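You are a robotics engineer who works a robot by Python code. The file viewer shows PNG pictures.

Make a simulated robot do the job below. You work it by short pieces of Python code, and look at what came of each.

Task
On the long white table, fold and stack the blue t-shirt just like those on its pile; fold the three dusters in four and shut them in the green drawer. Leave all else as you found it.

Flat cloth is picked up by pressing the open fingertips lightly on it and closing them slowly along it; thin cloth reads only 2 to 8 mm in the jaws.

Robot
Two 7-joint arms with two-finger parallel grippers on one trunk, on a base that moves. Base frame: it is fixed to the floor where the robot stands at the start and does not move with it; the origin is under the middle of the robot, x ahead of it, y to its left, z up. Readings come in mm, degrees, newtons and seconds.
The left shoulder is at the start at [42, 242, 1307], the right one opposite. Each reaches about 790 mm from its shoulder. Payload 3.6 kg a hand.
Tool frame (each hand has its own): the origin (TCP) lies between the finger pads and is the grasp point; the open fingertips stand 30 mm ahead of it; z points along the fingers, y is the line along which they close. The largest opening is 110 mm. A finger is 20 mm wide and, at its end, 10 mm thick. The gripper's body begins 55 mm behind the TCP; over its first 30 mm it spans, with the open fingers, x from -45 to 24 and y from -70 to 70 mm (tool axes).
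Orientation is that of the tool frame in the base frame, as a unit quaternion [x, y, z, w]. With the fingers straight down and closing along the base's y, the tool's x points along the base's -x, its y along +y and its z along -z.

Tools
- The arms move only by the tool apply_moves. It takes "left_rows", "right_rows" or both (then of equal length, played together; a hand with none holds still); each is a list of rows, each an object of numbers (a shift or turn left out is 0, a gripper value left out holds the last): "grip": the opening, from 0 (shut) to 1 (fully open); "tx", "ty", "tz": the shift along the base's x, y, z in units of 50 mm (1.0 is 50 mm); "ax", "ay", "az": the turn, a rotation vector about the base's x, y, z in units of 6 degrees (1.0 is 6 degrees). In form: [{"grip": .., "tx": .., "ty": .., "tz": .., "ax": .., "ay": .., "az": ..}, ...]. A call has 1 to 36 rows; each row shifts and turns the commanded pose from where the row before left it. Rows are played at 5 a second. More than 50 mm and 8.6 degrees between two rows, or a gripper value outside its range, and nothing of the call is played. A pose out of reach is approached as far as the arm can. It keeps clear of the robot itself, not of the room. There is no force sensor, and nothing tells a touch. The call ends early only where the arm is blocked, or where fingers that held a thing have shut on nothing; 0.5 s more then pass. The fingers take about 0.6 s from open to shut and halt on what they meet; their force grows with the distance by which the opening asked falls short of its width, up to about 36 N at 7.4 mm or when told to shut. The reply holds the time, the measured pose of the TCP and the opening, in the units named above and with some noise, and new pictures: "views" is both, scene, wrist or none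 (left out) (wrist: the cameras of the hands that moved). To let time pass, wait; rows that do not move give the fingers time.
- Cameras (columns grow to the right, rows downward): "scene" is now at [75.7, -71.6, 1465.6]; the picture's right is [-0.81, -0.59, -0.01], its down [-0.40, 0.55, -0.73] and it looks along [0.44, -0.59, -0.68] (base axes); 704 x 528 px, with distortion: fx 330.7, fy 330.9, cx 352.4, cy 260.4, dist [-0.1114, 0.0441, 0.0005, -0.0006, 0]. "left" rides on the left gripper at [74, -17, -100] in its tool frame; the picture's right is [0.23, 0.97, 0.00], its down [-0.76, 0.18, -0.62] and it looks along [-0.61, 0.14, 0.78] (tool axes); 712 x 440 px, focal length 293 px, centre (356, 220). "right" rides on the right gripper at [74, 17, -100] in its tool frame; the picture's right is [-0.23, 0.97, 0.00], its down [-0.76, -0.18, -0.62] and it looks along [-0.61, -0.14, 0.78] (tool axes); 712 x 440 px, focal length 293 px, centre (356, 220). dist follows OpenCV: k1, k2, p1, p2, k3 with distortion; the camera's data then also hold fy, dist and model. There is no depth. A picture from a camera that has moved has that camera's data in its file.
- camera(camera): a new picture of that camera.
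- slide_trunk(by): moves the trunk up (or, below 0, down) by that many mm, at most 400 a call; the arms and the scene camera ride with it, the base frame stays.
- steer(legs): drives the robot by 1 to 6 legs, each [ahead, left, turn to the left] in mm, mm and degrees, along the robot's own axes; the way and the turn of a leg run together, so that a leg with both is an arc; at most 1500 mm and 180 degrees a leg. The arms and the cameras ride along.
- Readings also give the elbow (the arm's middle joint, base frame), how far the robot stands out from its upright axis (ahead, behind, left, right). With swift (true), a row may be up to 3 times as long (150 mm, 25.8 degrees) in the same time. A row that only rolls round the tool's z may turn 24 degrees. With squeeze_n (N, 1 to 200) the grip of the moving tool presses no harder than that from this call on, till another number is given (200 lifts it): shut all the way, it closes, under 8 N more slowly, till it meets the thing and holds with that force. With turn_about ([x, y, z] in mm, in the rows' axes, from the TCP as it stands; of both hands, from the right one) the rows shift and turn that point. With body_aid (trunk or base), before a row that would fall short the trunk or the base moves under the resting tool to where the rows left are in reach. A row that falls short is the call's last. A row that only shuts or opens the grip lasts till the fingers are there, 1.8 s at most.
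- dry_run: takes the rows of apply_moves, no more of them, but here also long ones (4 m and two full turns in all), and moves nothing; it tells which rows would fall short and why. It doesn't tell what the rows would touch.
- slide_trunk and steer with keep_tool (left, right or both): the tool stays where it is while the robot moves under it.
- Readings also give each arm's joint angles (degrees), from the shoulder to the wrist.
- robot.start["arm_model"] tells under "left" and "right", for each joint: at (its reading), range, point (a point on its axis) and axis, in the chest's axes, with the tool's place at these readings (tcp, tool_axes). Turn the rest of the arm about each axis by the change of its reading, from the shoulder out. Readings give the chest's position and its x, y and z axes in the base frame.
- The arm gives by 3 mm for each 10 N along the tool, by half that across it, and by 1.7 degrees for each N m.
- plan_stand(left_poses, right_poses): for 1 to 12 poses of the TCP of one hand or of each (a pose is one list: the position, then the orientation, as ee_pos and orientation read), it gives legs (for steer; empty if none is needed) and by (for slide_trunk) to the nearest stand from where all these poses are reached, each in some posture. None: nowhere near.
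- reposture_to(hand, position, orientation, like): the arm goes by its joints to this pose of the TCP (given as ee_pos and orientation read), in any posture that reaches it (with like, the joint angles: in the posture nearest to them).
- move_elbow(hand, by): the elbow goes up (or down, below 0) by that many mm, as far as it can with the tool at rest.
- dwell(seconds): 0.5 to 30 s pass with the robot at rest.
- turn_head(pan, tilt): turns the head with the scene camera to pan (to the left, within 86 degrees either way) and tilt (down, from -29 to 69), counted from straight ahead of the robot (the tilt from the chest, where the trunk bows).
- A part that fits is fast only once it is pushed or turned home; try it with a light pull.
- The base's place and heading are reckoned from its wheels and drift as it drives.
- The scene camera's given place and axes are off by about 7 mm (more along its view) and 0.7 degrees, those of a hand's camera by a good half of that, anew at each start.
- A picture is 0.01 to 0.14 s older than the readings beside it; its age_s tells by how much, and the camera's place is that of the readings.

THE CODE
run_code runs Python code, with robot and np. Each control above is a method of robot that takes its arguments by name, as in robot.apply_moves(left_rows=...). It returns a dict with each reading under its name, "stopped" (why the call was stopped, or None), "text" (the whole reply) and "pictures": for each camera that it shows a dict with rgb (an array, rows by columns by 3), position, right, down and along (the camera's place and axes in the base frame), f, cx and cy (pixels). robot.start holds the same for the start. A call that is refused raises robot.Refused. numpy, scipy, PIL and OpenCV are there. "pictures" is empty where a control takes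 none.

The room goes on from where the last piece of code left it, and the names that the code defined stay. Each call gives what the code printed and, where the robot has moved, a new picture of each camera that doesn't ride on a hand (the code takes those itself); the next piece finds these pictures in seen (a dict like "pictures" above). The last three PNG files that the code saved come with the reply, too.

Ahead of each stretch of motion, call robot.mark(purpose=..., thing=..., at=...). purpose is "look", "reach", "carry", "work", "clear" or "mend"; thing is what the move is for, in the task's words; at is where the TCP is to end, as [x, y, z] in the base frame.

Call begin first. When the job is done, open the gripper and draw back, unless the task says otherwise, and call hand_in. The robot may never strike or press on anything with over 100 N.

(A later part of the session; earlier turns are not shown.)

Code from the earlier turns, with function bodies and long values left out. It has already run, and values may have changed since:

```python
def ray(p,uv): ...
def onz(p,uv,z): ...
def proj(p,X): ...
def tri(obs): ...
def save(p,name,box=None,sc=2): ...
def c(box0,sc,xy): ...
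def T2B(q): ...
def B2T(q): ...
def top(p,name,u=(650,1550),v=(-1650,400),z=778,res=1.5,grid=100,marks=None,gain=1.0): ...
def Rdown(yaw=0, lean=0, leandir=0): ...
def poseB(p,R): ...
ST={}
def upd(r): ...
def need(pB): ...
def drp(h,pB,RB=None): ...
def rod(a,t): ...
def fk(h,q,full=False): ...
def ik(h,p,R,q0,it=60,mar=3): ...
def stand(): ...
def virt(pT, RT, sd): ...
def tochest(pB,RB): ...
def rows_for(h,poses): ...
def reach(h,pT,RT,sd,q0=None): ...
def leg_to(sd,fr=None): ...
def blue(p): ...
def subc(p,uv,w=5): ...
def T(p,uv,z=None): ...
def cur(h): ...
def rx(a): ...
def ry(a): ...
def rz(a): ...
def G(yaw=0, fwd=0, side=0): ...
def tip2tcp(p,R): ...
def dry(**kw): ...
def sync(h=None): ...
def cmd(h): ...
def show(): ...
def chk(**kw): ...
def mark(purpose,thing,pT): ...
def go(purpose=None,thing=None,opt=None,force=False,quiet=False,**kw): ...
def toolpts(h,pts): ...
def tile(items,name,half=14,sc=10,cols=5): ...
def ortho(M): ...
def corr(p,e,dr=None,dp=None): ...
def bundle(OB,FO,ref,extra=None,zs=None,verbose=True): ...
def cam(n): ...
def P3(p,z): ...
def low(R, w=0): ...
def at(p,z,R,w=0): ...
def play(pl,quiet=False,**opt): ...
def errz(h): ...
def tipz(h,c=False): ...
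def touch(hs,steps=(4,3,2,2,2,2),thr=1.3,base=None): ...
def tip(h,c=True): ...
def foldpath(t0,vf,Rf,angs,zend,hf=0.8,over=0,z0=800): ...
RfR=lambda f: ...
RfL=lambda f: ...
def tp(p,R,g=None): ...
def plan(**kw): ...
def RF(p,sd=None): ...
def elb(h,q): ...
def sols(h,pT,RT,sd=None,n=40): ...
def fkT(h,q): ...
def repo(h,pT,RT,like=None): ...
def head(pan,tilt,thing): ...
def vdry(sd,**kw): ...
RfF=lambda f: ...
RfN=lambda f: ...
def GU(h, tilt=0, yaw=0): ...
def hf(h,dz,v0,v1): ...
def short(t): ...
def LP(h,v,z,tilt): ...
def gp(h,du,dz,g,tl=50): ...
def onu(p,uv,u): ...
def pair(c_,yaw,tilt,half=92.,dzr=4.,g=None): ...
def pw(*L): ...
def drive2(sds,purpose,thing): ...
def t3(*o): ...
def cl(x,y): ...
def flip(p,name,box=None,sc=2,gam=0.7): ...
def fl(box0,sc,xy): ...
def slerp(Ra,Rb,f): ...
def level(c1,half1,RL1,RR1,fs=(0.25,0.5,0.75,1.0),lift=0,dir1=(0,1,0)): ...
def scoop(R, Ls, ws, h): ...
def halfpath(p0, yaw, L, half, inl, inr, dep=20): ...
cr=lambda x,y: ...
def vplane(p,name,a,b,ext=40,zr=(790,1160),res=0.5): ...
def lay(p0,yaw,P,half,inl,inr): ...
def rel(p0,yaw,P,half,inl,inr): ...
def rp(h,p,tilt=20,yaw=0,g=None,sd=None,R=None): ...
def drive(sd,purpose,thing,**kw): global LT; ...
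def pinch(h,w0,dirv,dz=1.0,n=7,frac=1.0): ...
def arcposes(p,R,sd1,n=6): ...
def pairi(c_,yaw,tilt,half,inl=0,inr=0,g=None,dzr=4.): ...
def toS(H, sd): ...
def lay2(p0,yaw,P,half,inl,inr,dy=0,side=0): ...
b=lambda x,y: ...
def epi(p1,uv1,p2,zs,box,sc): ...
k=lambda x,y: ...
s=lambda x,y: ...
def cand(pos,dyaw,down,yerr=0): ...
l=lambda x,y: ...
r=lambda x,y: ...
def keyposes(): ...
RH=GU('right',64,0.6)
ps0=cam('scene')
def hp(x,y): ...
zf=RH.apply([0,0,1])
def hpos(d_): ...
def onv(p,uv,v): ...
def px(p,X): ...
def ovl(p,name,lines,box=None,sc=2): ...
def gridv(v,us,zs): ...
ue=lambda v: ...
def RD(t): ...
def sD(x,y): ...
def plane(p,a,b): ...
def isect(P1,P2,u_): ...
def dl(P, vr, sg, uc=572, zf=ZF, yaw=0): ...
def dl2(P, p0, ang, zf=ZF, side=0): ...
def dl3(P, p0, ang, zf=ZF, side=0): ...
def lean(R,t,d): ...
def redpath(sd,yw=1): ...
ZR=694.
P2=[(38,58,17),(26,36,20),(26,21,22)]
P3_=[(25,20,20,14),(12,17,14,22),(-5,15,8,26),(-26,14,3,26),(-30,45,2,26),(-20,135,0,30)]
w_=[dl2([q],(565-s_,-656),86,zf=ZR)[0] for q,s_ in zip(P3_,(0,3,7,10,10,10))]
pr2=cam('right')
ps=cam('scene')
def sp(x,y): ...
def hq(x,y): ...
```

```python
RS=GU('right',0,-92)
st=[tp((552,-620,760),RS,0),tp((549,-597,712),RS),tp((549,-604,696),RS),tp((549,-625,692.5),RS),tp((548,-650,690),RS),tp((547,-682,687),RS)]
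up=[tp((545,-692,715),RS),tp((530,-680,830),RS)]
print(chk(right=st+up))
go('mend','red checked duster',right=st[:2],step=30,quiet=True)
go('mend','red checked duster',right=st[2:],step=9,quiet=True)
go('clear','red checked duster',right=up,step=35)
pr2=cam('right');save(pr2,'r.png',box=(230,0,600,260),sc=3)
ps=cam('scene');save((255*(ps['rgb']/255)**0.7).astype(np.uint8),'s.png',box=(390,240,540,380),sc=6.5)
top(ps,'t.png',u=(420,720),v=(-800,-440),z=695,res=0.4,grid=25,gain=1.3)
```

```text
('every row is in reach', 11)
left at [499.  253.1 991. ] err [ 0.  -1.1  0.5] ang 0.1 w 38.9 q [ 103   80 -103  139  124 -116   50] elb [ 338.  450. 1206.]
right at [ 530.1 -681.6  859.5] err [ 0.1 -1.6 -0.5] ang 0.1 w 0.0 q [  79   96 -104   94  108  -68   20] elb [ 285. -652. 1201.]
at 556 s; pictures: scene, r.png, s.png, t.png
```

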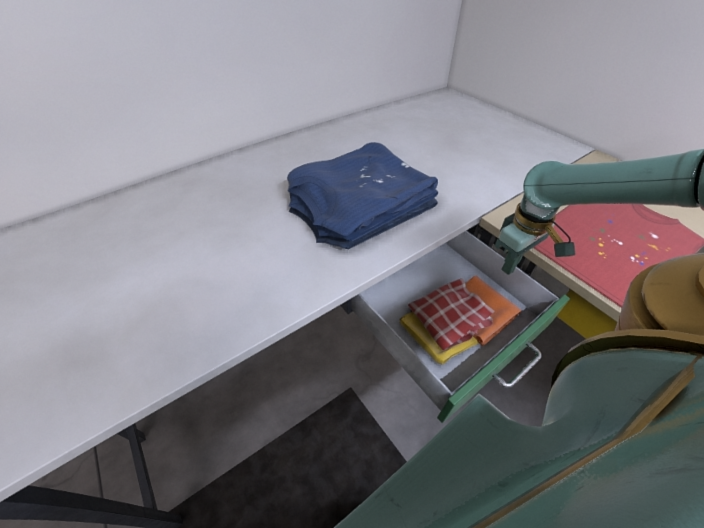

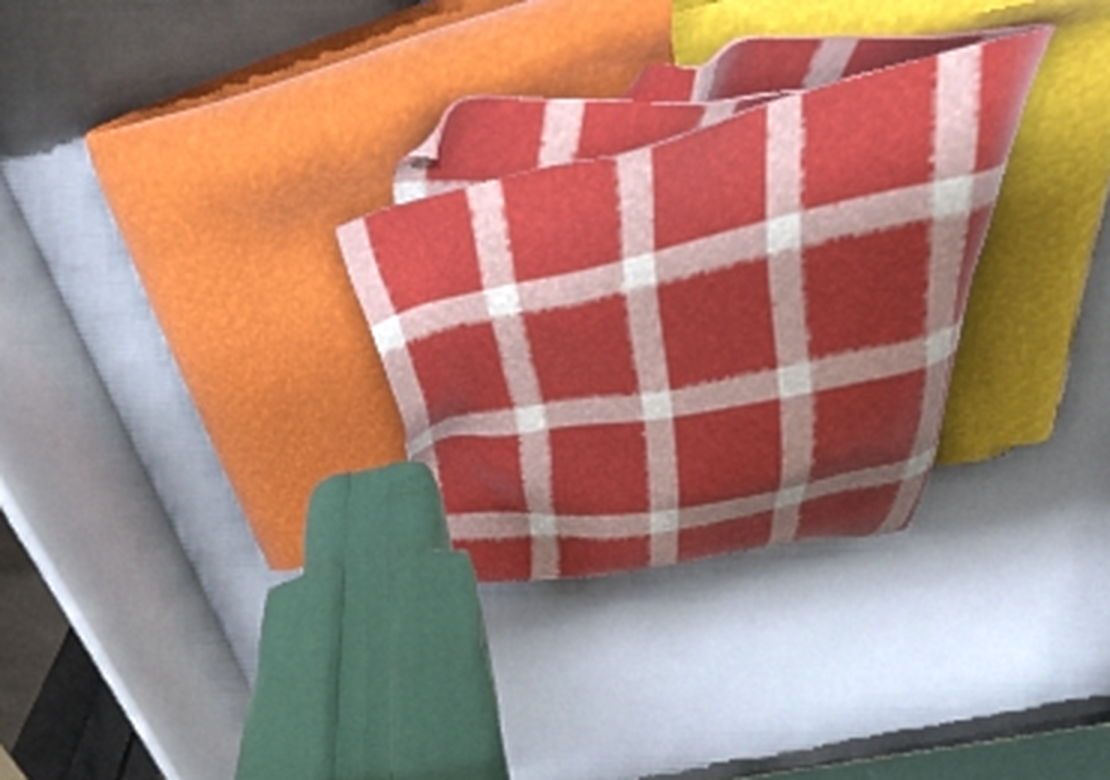

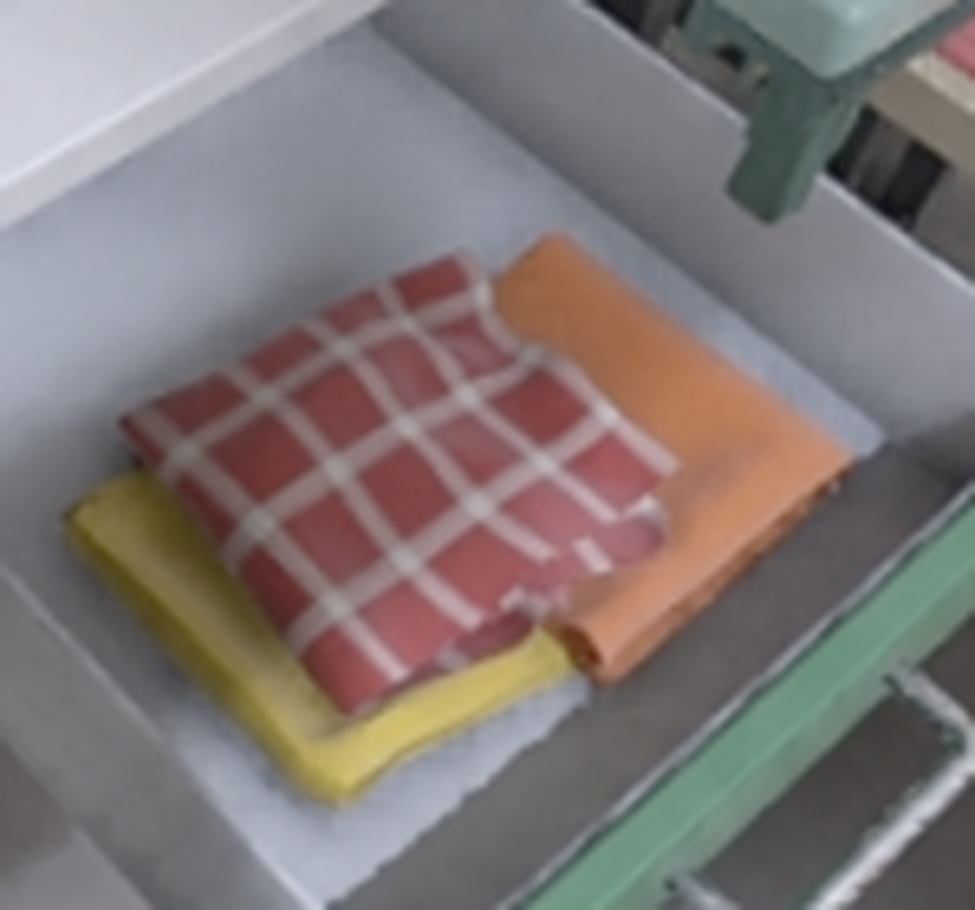

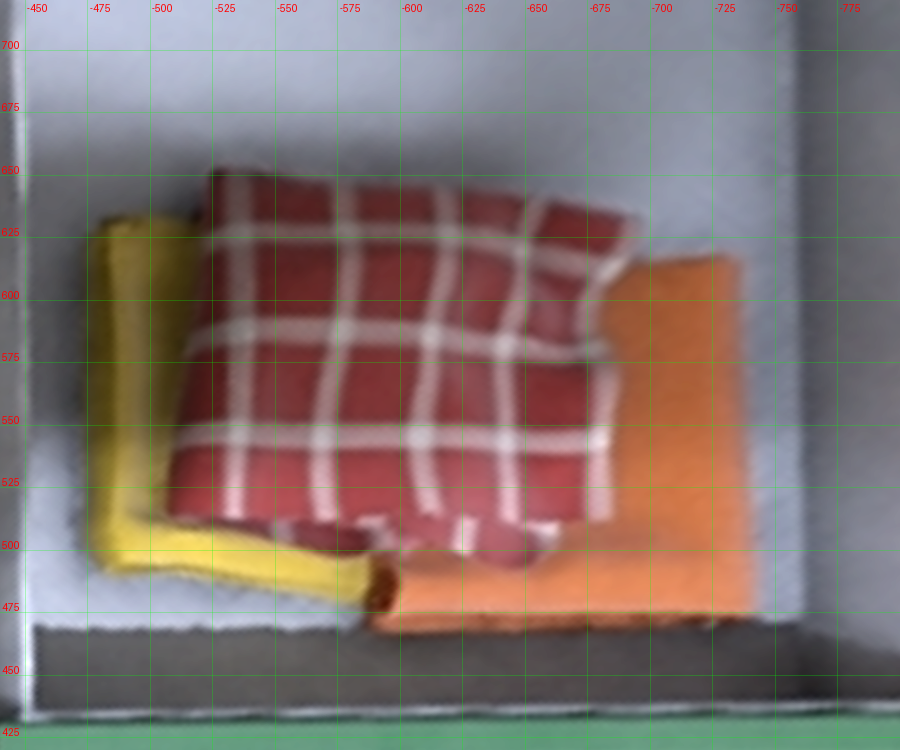

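```python
R0=cmd('right')[1]
way=[tp((440,-640,850),slerp(R0,RH,0.45),20),tp((352,-603,805),slerp(R0,RH,0.9),40),tp((338,-601,745),RH,42),tp((345,-601,722),RH,42)]
print(chk(right=way),vdry(stand(),right=way+[hpos(312),hpos(200),hpos(100),hpos(-4),hpos(60)]))
go('reach','green drawer handle',right=way)
pr1=cam('right');save(pr1,'r.png',sc=1.8)
ps=cam('scene');save(ps,'s.png',box=(400,260,600,425),sc=5)
```

```text
('every row is in reach', 17) every row is in reach
left at [499.1 253.1 991.1] err [ 0.1 -1.1  0.6] ang 0.1 w 38.9 q [ 103   80 -103  139  123 -116   50] elb [ 338.  450. 1207.]
right at [ 318.4 -602.5  734.6] err [ 0.4 -1.2 -0.6] ang 0.2 w 42.0 q [  10   69 -121   82  -41 -114  118] elb [ 282. -620. 1070.]
at 563 s; pictures: scene, r.png, s.png
```

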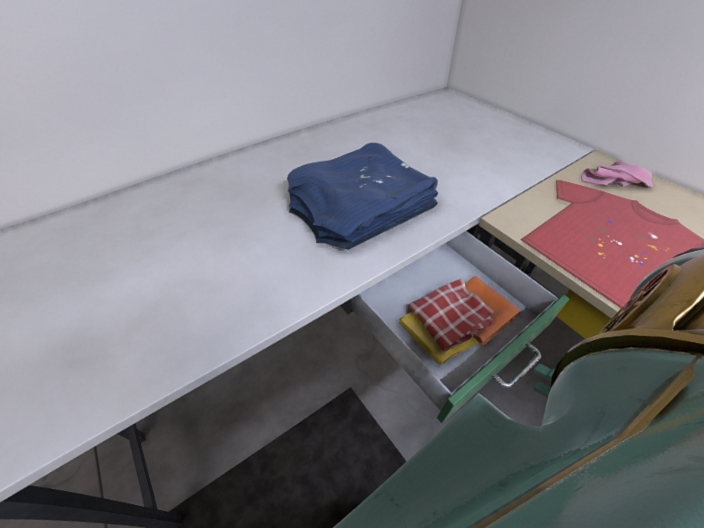

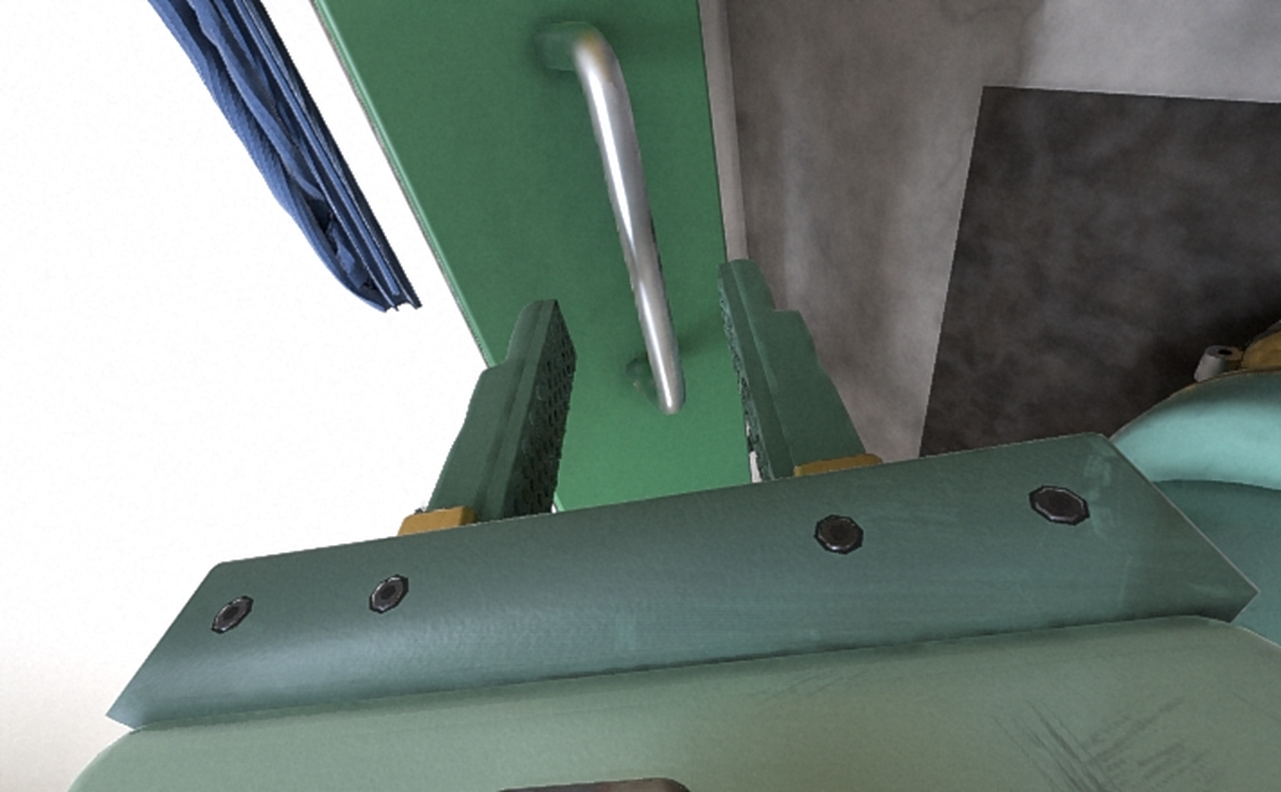

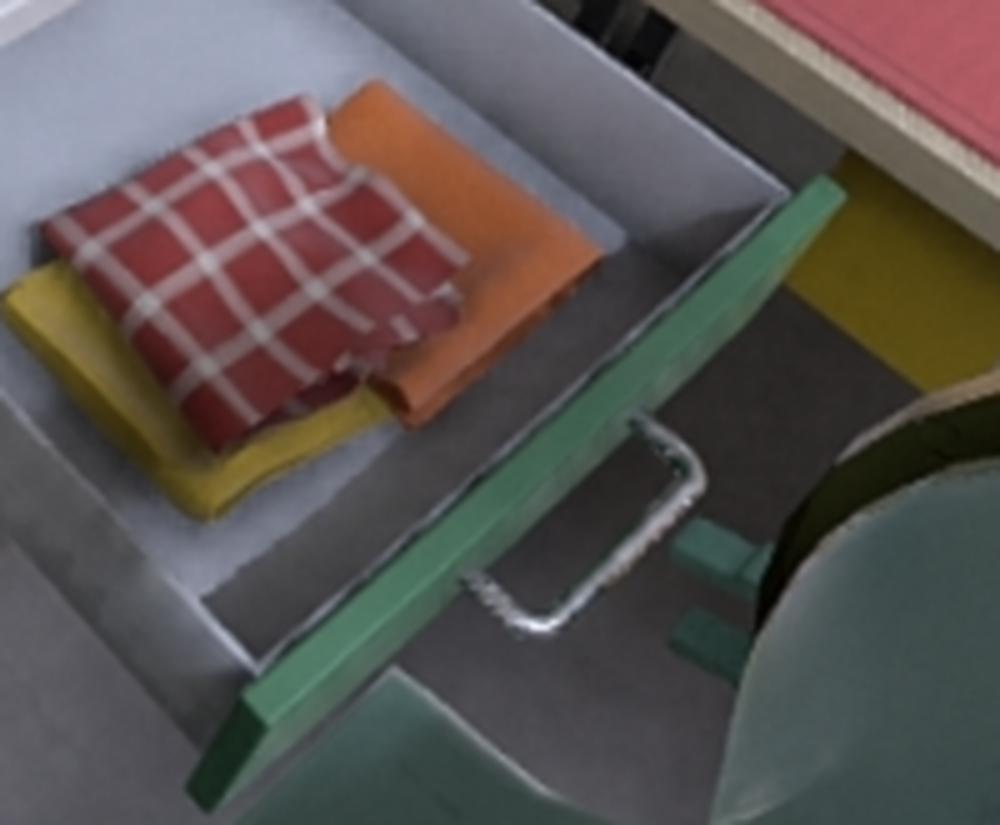

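```python
def sp(x,y): return (400+x/5-0.4,260+y/5-0.4)
A_=t3((ps,sp(540,622)),(pr1,hp(670,398)));B_=t3((ps,sp(694,482)),(pr1,hp(595,52)))
print(A_,B_,[T(pr1,hp(*xy),707).round(1) for xy in[(608,110),(636,235),(664,360)]])
ub=(A_[0][0]+B_[0][0])/2
print([onu(pr1,hp(*xy),ub).round(1) for xy in[(608,110),(636,235),(664,360)]])
```

```text
(array([ 373., -549.,  712.]), [2.9, 2.9]) (array([ 373., -661.,  707.]), [0.2, 0.2]) [array([ 373.5, -647.1,  707. ]), array([ 374.8, -610.9,  707. ]), array([ 376.7, -560.4,  707. ])]
[array([ 373. , -647.2,  707.2]), array([ 373. , -611.6,  707.7]), array([ 373. , -563.1,  708.3])]
at 563 s; pictures: none, as the robot has not moved
```

```python
tg2=np.array([373.5,-604,707.8])+14*zf
def hp2(d_,g=None): return tp(tg2+rz(0.7).apply([d_,0,0]),RH,g)
go('reach','green drawer handle',right=[hp2(0,32)],step=25,quiet=True)
go('reach','green drawer handle',right=[hp2(0,0)],quiet=True)
print(ST['right_gripper_width'],(cur('right')[0]-cmd('right')[0]).round(1))
assert 8<ST['right_gripper_width']<14
ok=go('work','green drawer',right=[hp2(295)],step=22,quiet=True)
print(ok,cur('right')[0].round(1),(cur('right')[0]-cmd('right')[0]).round(1),ST['right_gripper_width'])
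pr2=cam('right');save(pr2,'r.png',sc=1.5)
```

```text
10.7 [ 0.6 -1.4 -0.2]
True [ 649.9 -603.1  714.7] [-4.2 -2.5 -0.1] 10.7
at 568 s; pictures: scene, r.png
```

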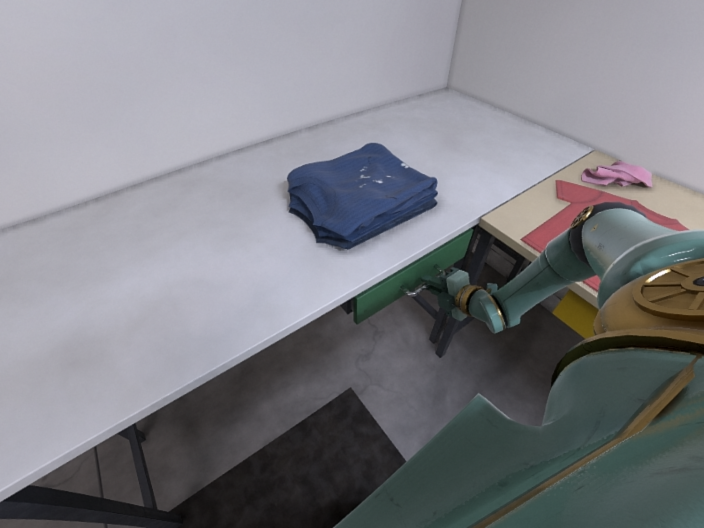

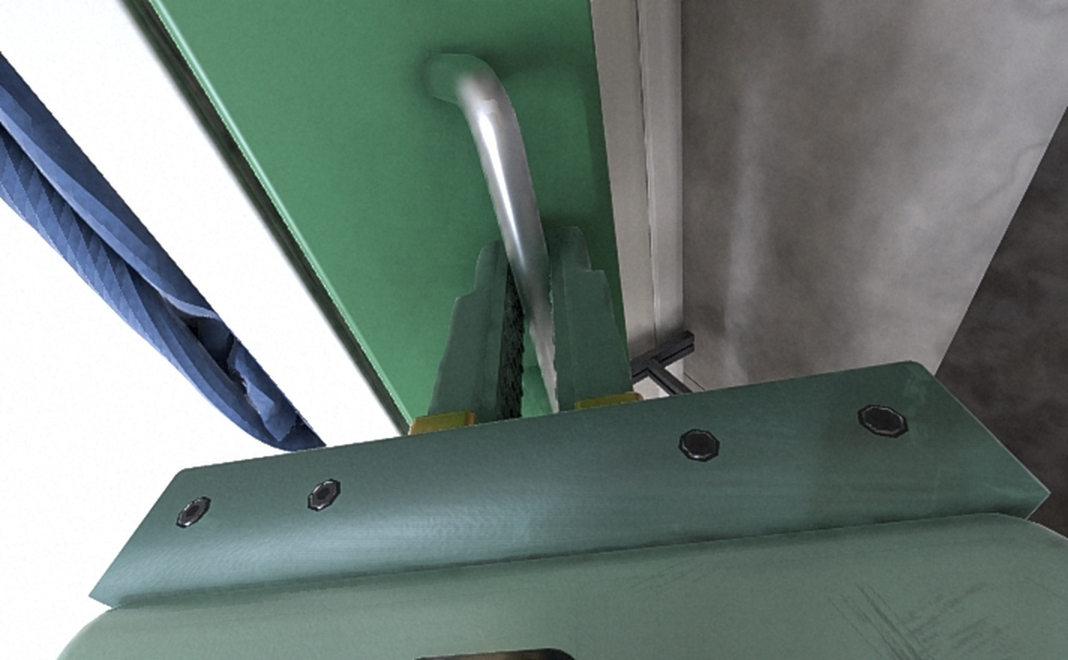

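```python
for d_ in (317,322,326):
    ok=go('work','green drawer',right=[hp2(d_)],step=7,quiet=True)
    e_=cur('right')[0]-cmd('right')[0]
    print(d_,ok,cur('right')[0].round(1),e_.round(1),ST['right_gripper_width'])
    if not ok or e_[0]<-7.5: break
pr2=cam('right');save(pr2,'r.png',sc=1.5)
```

```text
317 True [ 671.  -602.6  714.6] [-5.1 -2.4 -0.2] 10.7
322 True [ 671.  -602.5  714.6] [-10.1  -2.3  -0.2] 10.7
at 569 s; pictures: scene, r.png
```

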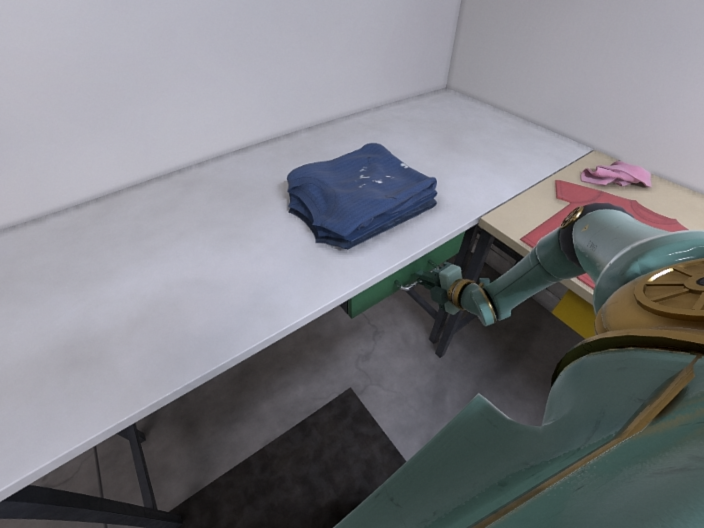

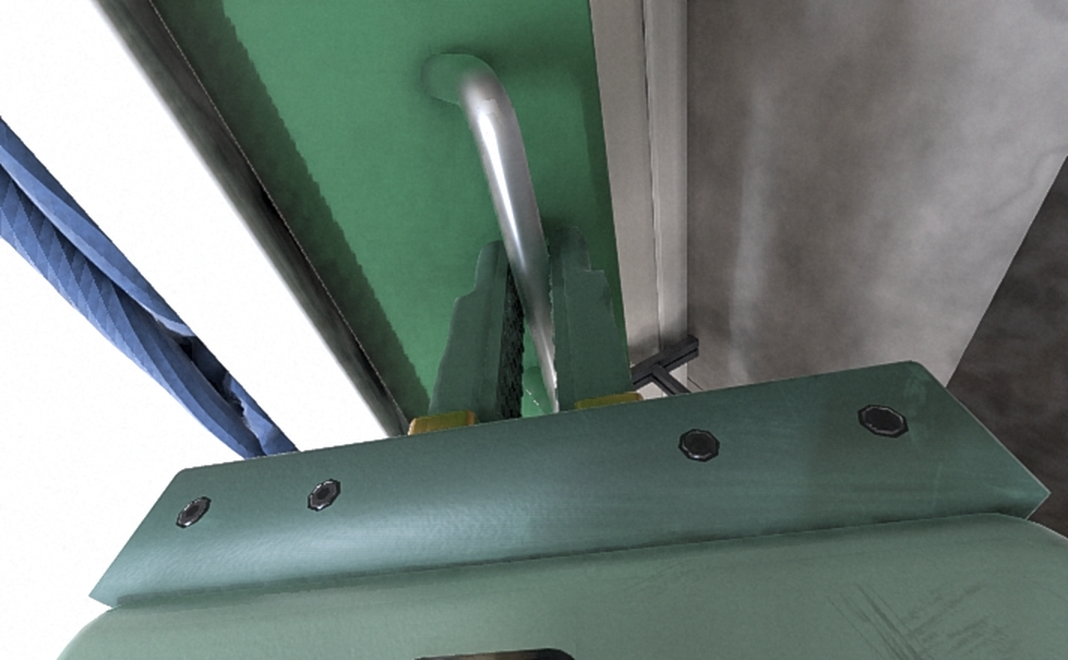

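```python
go('clear','green drawer handle',right=[hp2(313,34)],quiet=True)
print(ST['right_gripper_width'])
t0=tip('right')
go('clear','green drawer handle',right=[tp(t0-50*zf,RH,36),tp(t0-130*zf+[0,10,25],RH,70)],step=30)
ps=cam('scene');save(ps,'s.png',box=(260,110,520,350),sc=4)
pr2=cam('right');save(pr2,'r.png',sc=1.6)
save(ps0,'s0.png',box=(260,110,520,350),sc=4)
```

```text
33.8
left at [499.1 253.2 991. ] err [ 0.1 -1.   0.5] ang 0.0 w 38.9 q [ 103   80 -103  139  123 -116   50] elb [ 338.  450. 1207.]
right at [ 554.4 -593.5  796.4] err [-0.8 -2.  -0.4] ang 0.3 w 69.8 q [  49   84 -118  100  -57  -62   88] elb [ 320. -646. 1156.]
at 572 s; pictures: scene, s.png, r.png, s0.png
```

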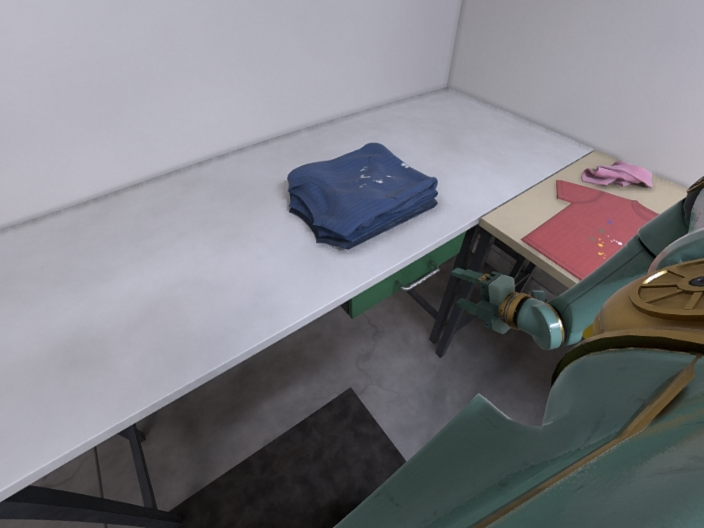

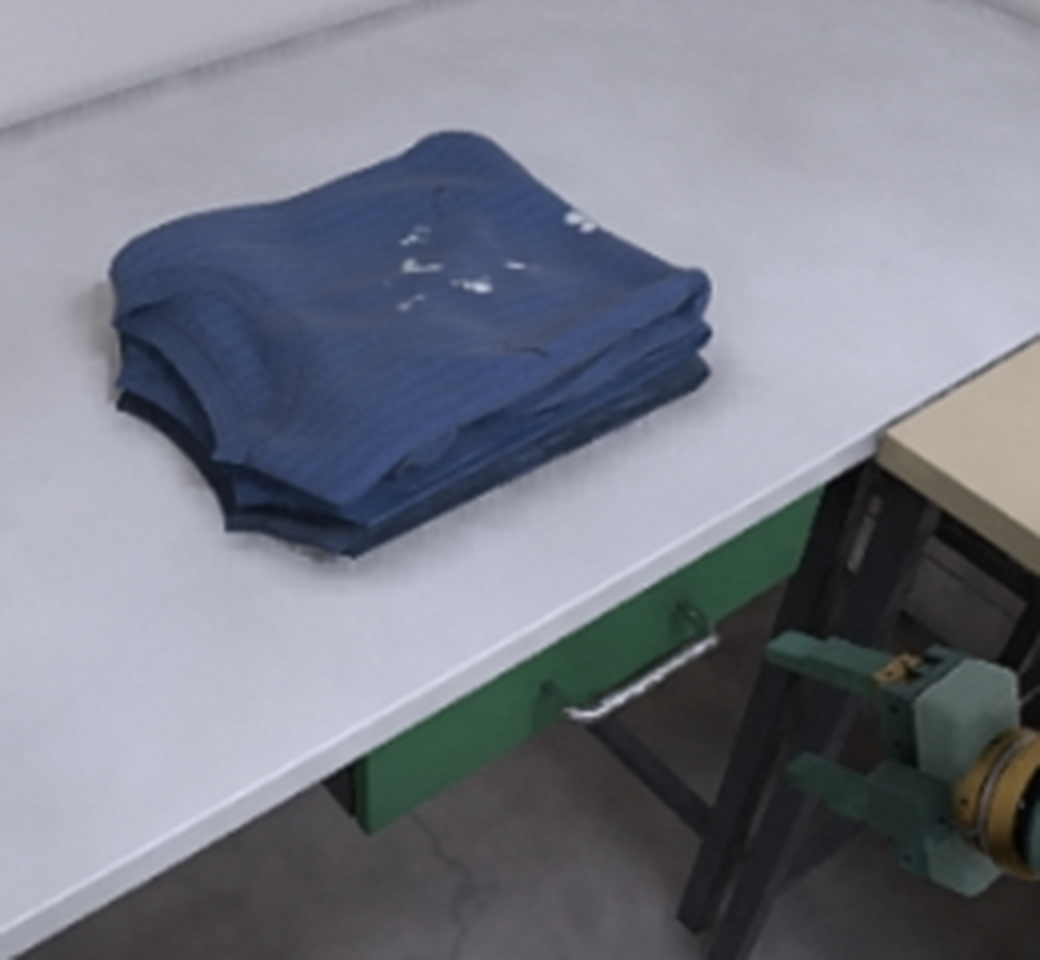

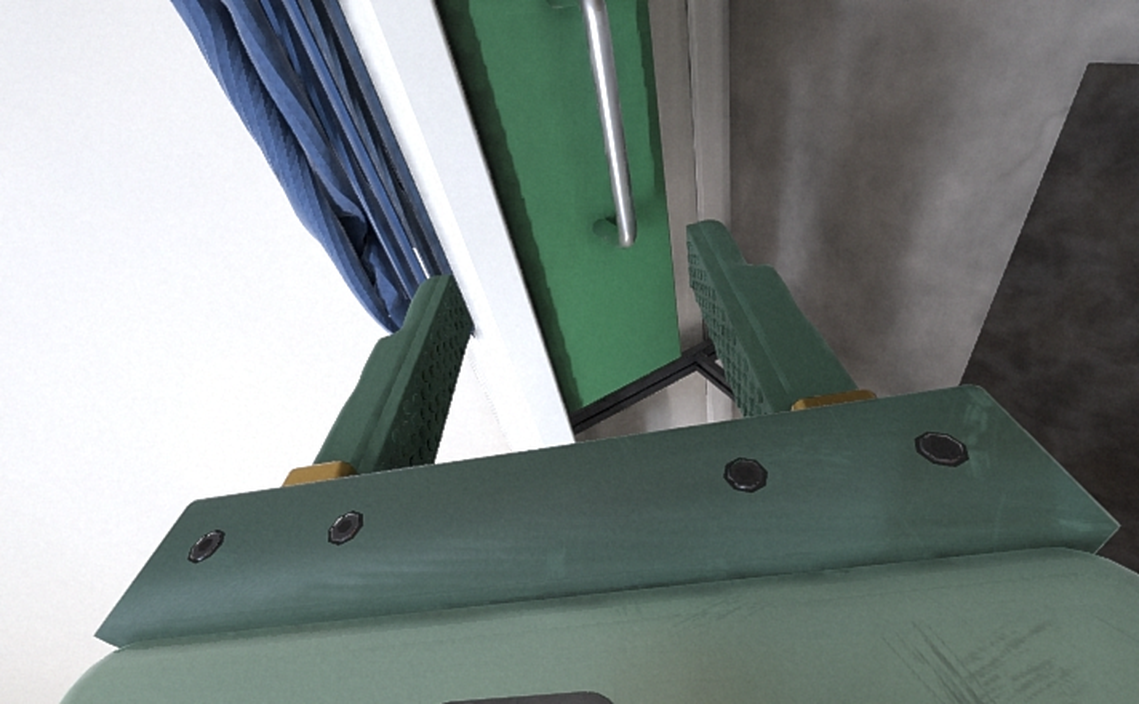

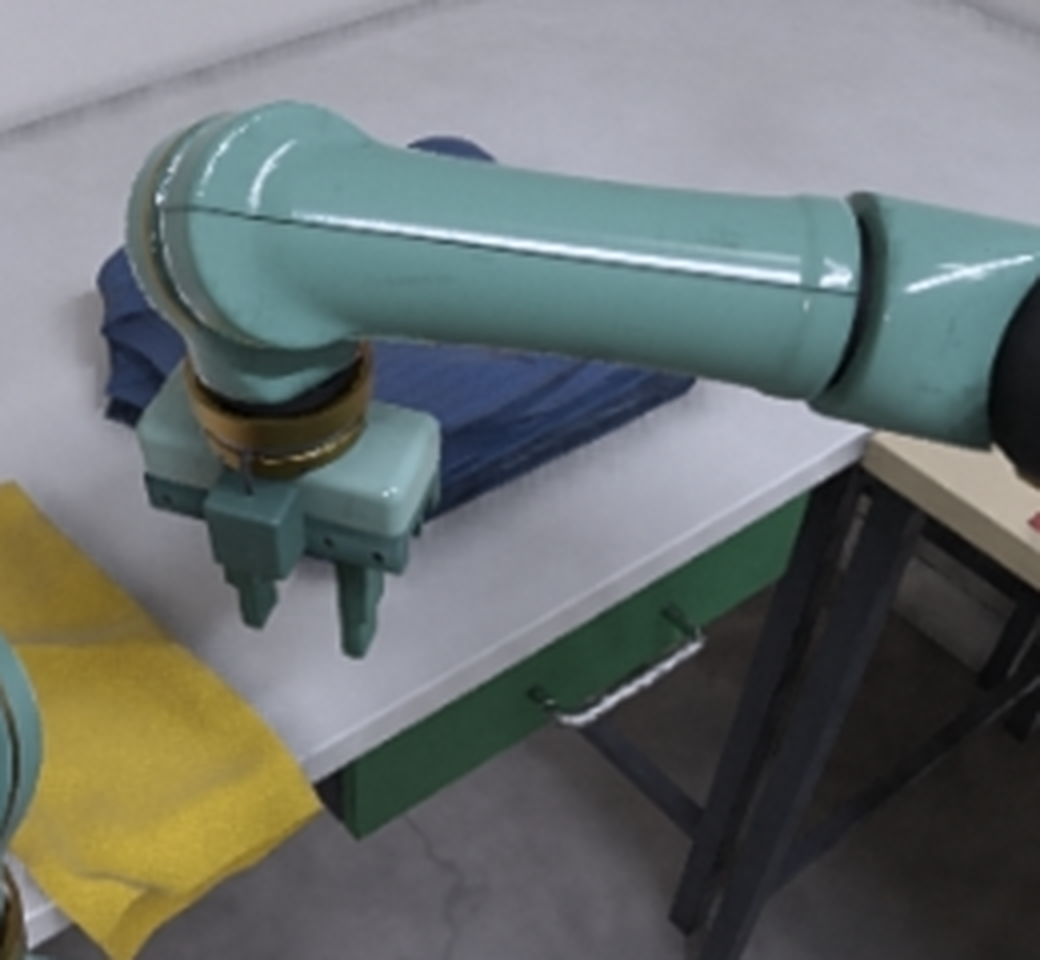

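Request:
hand_in()

```text
Handed in.
```

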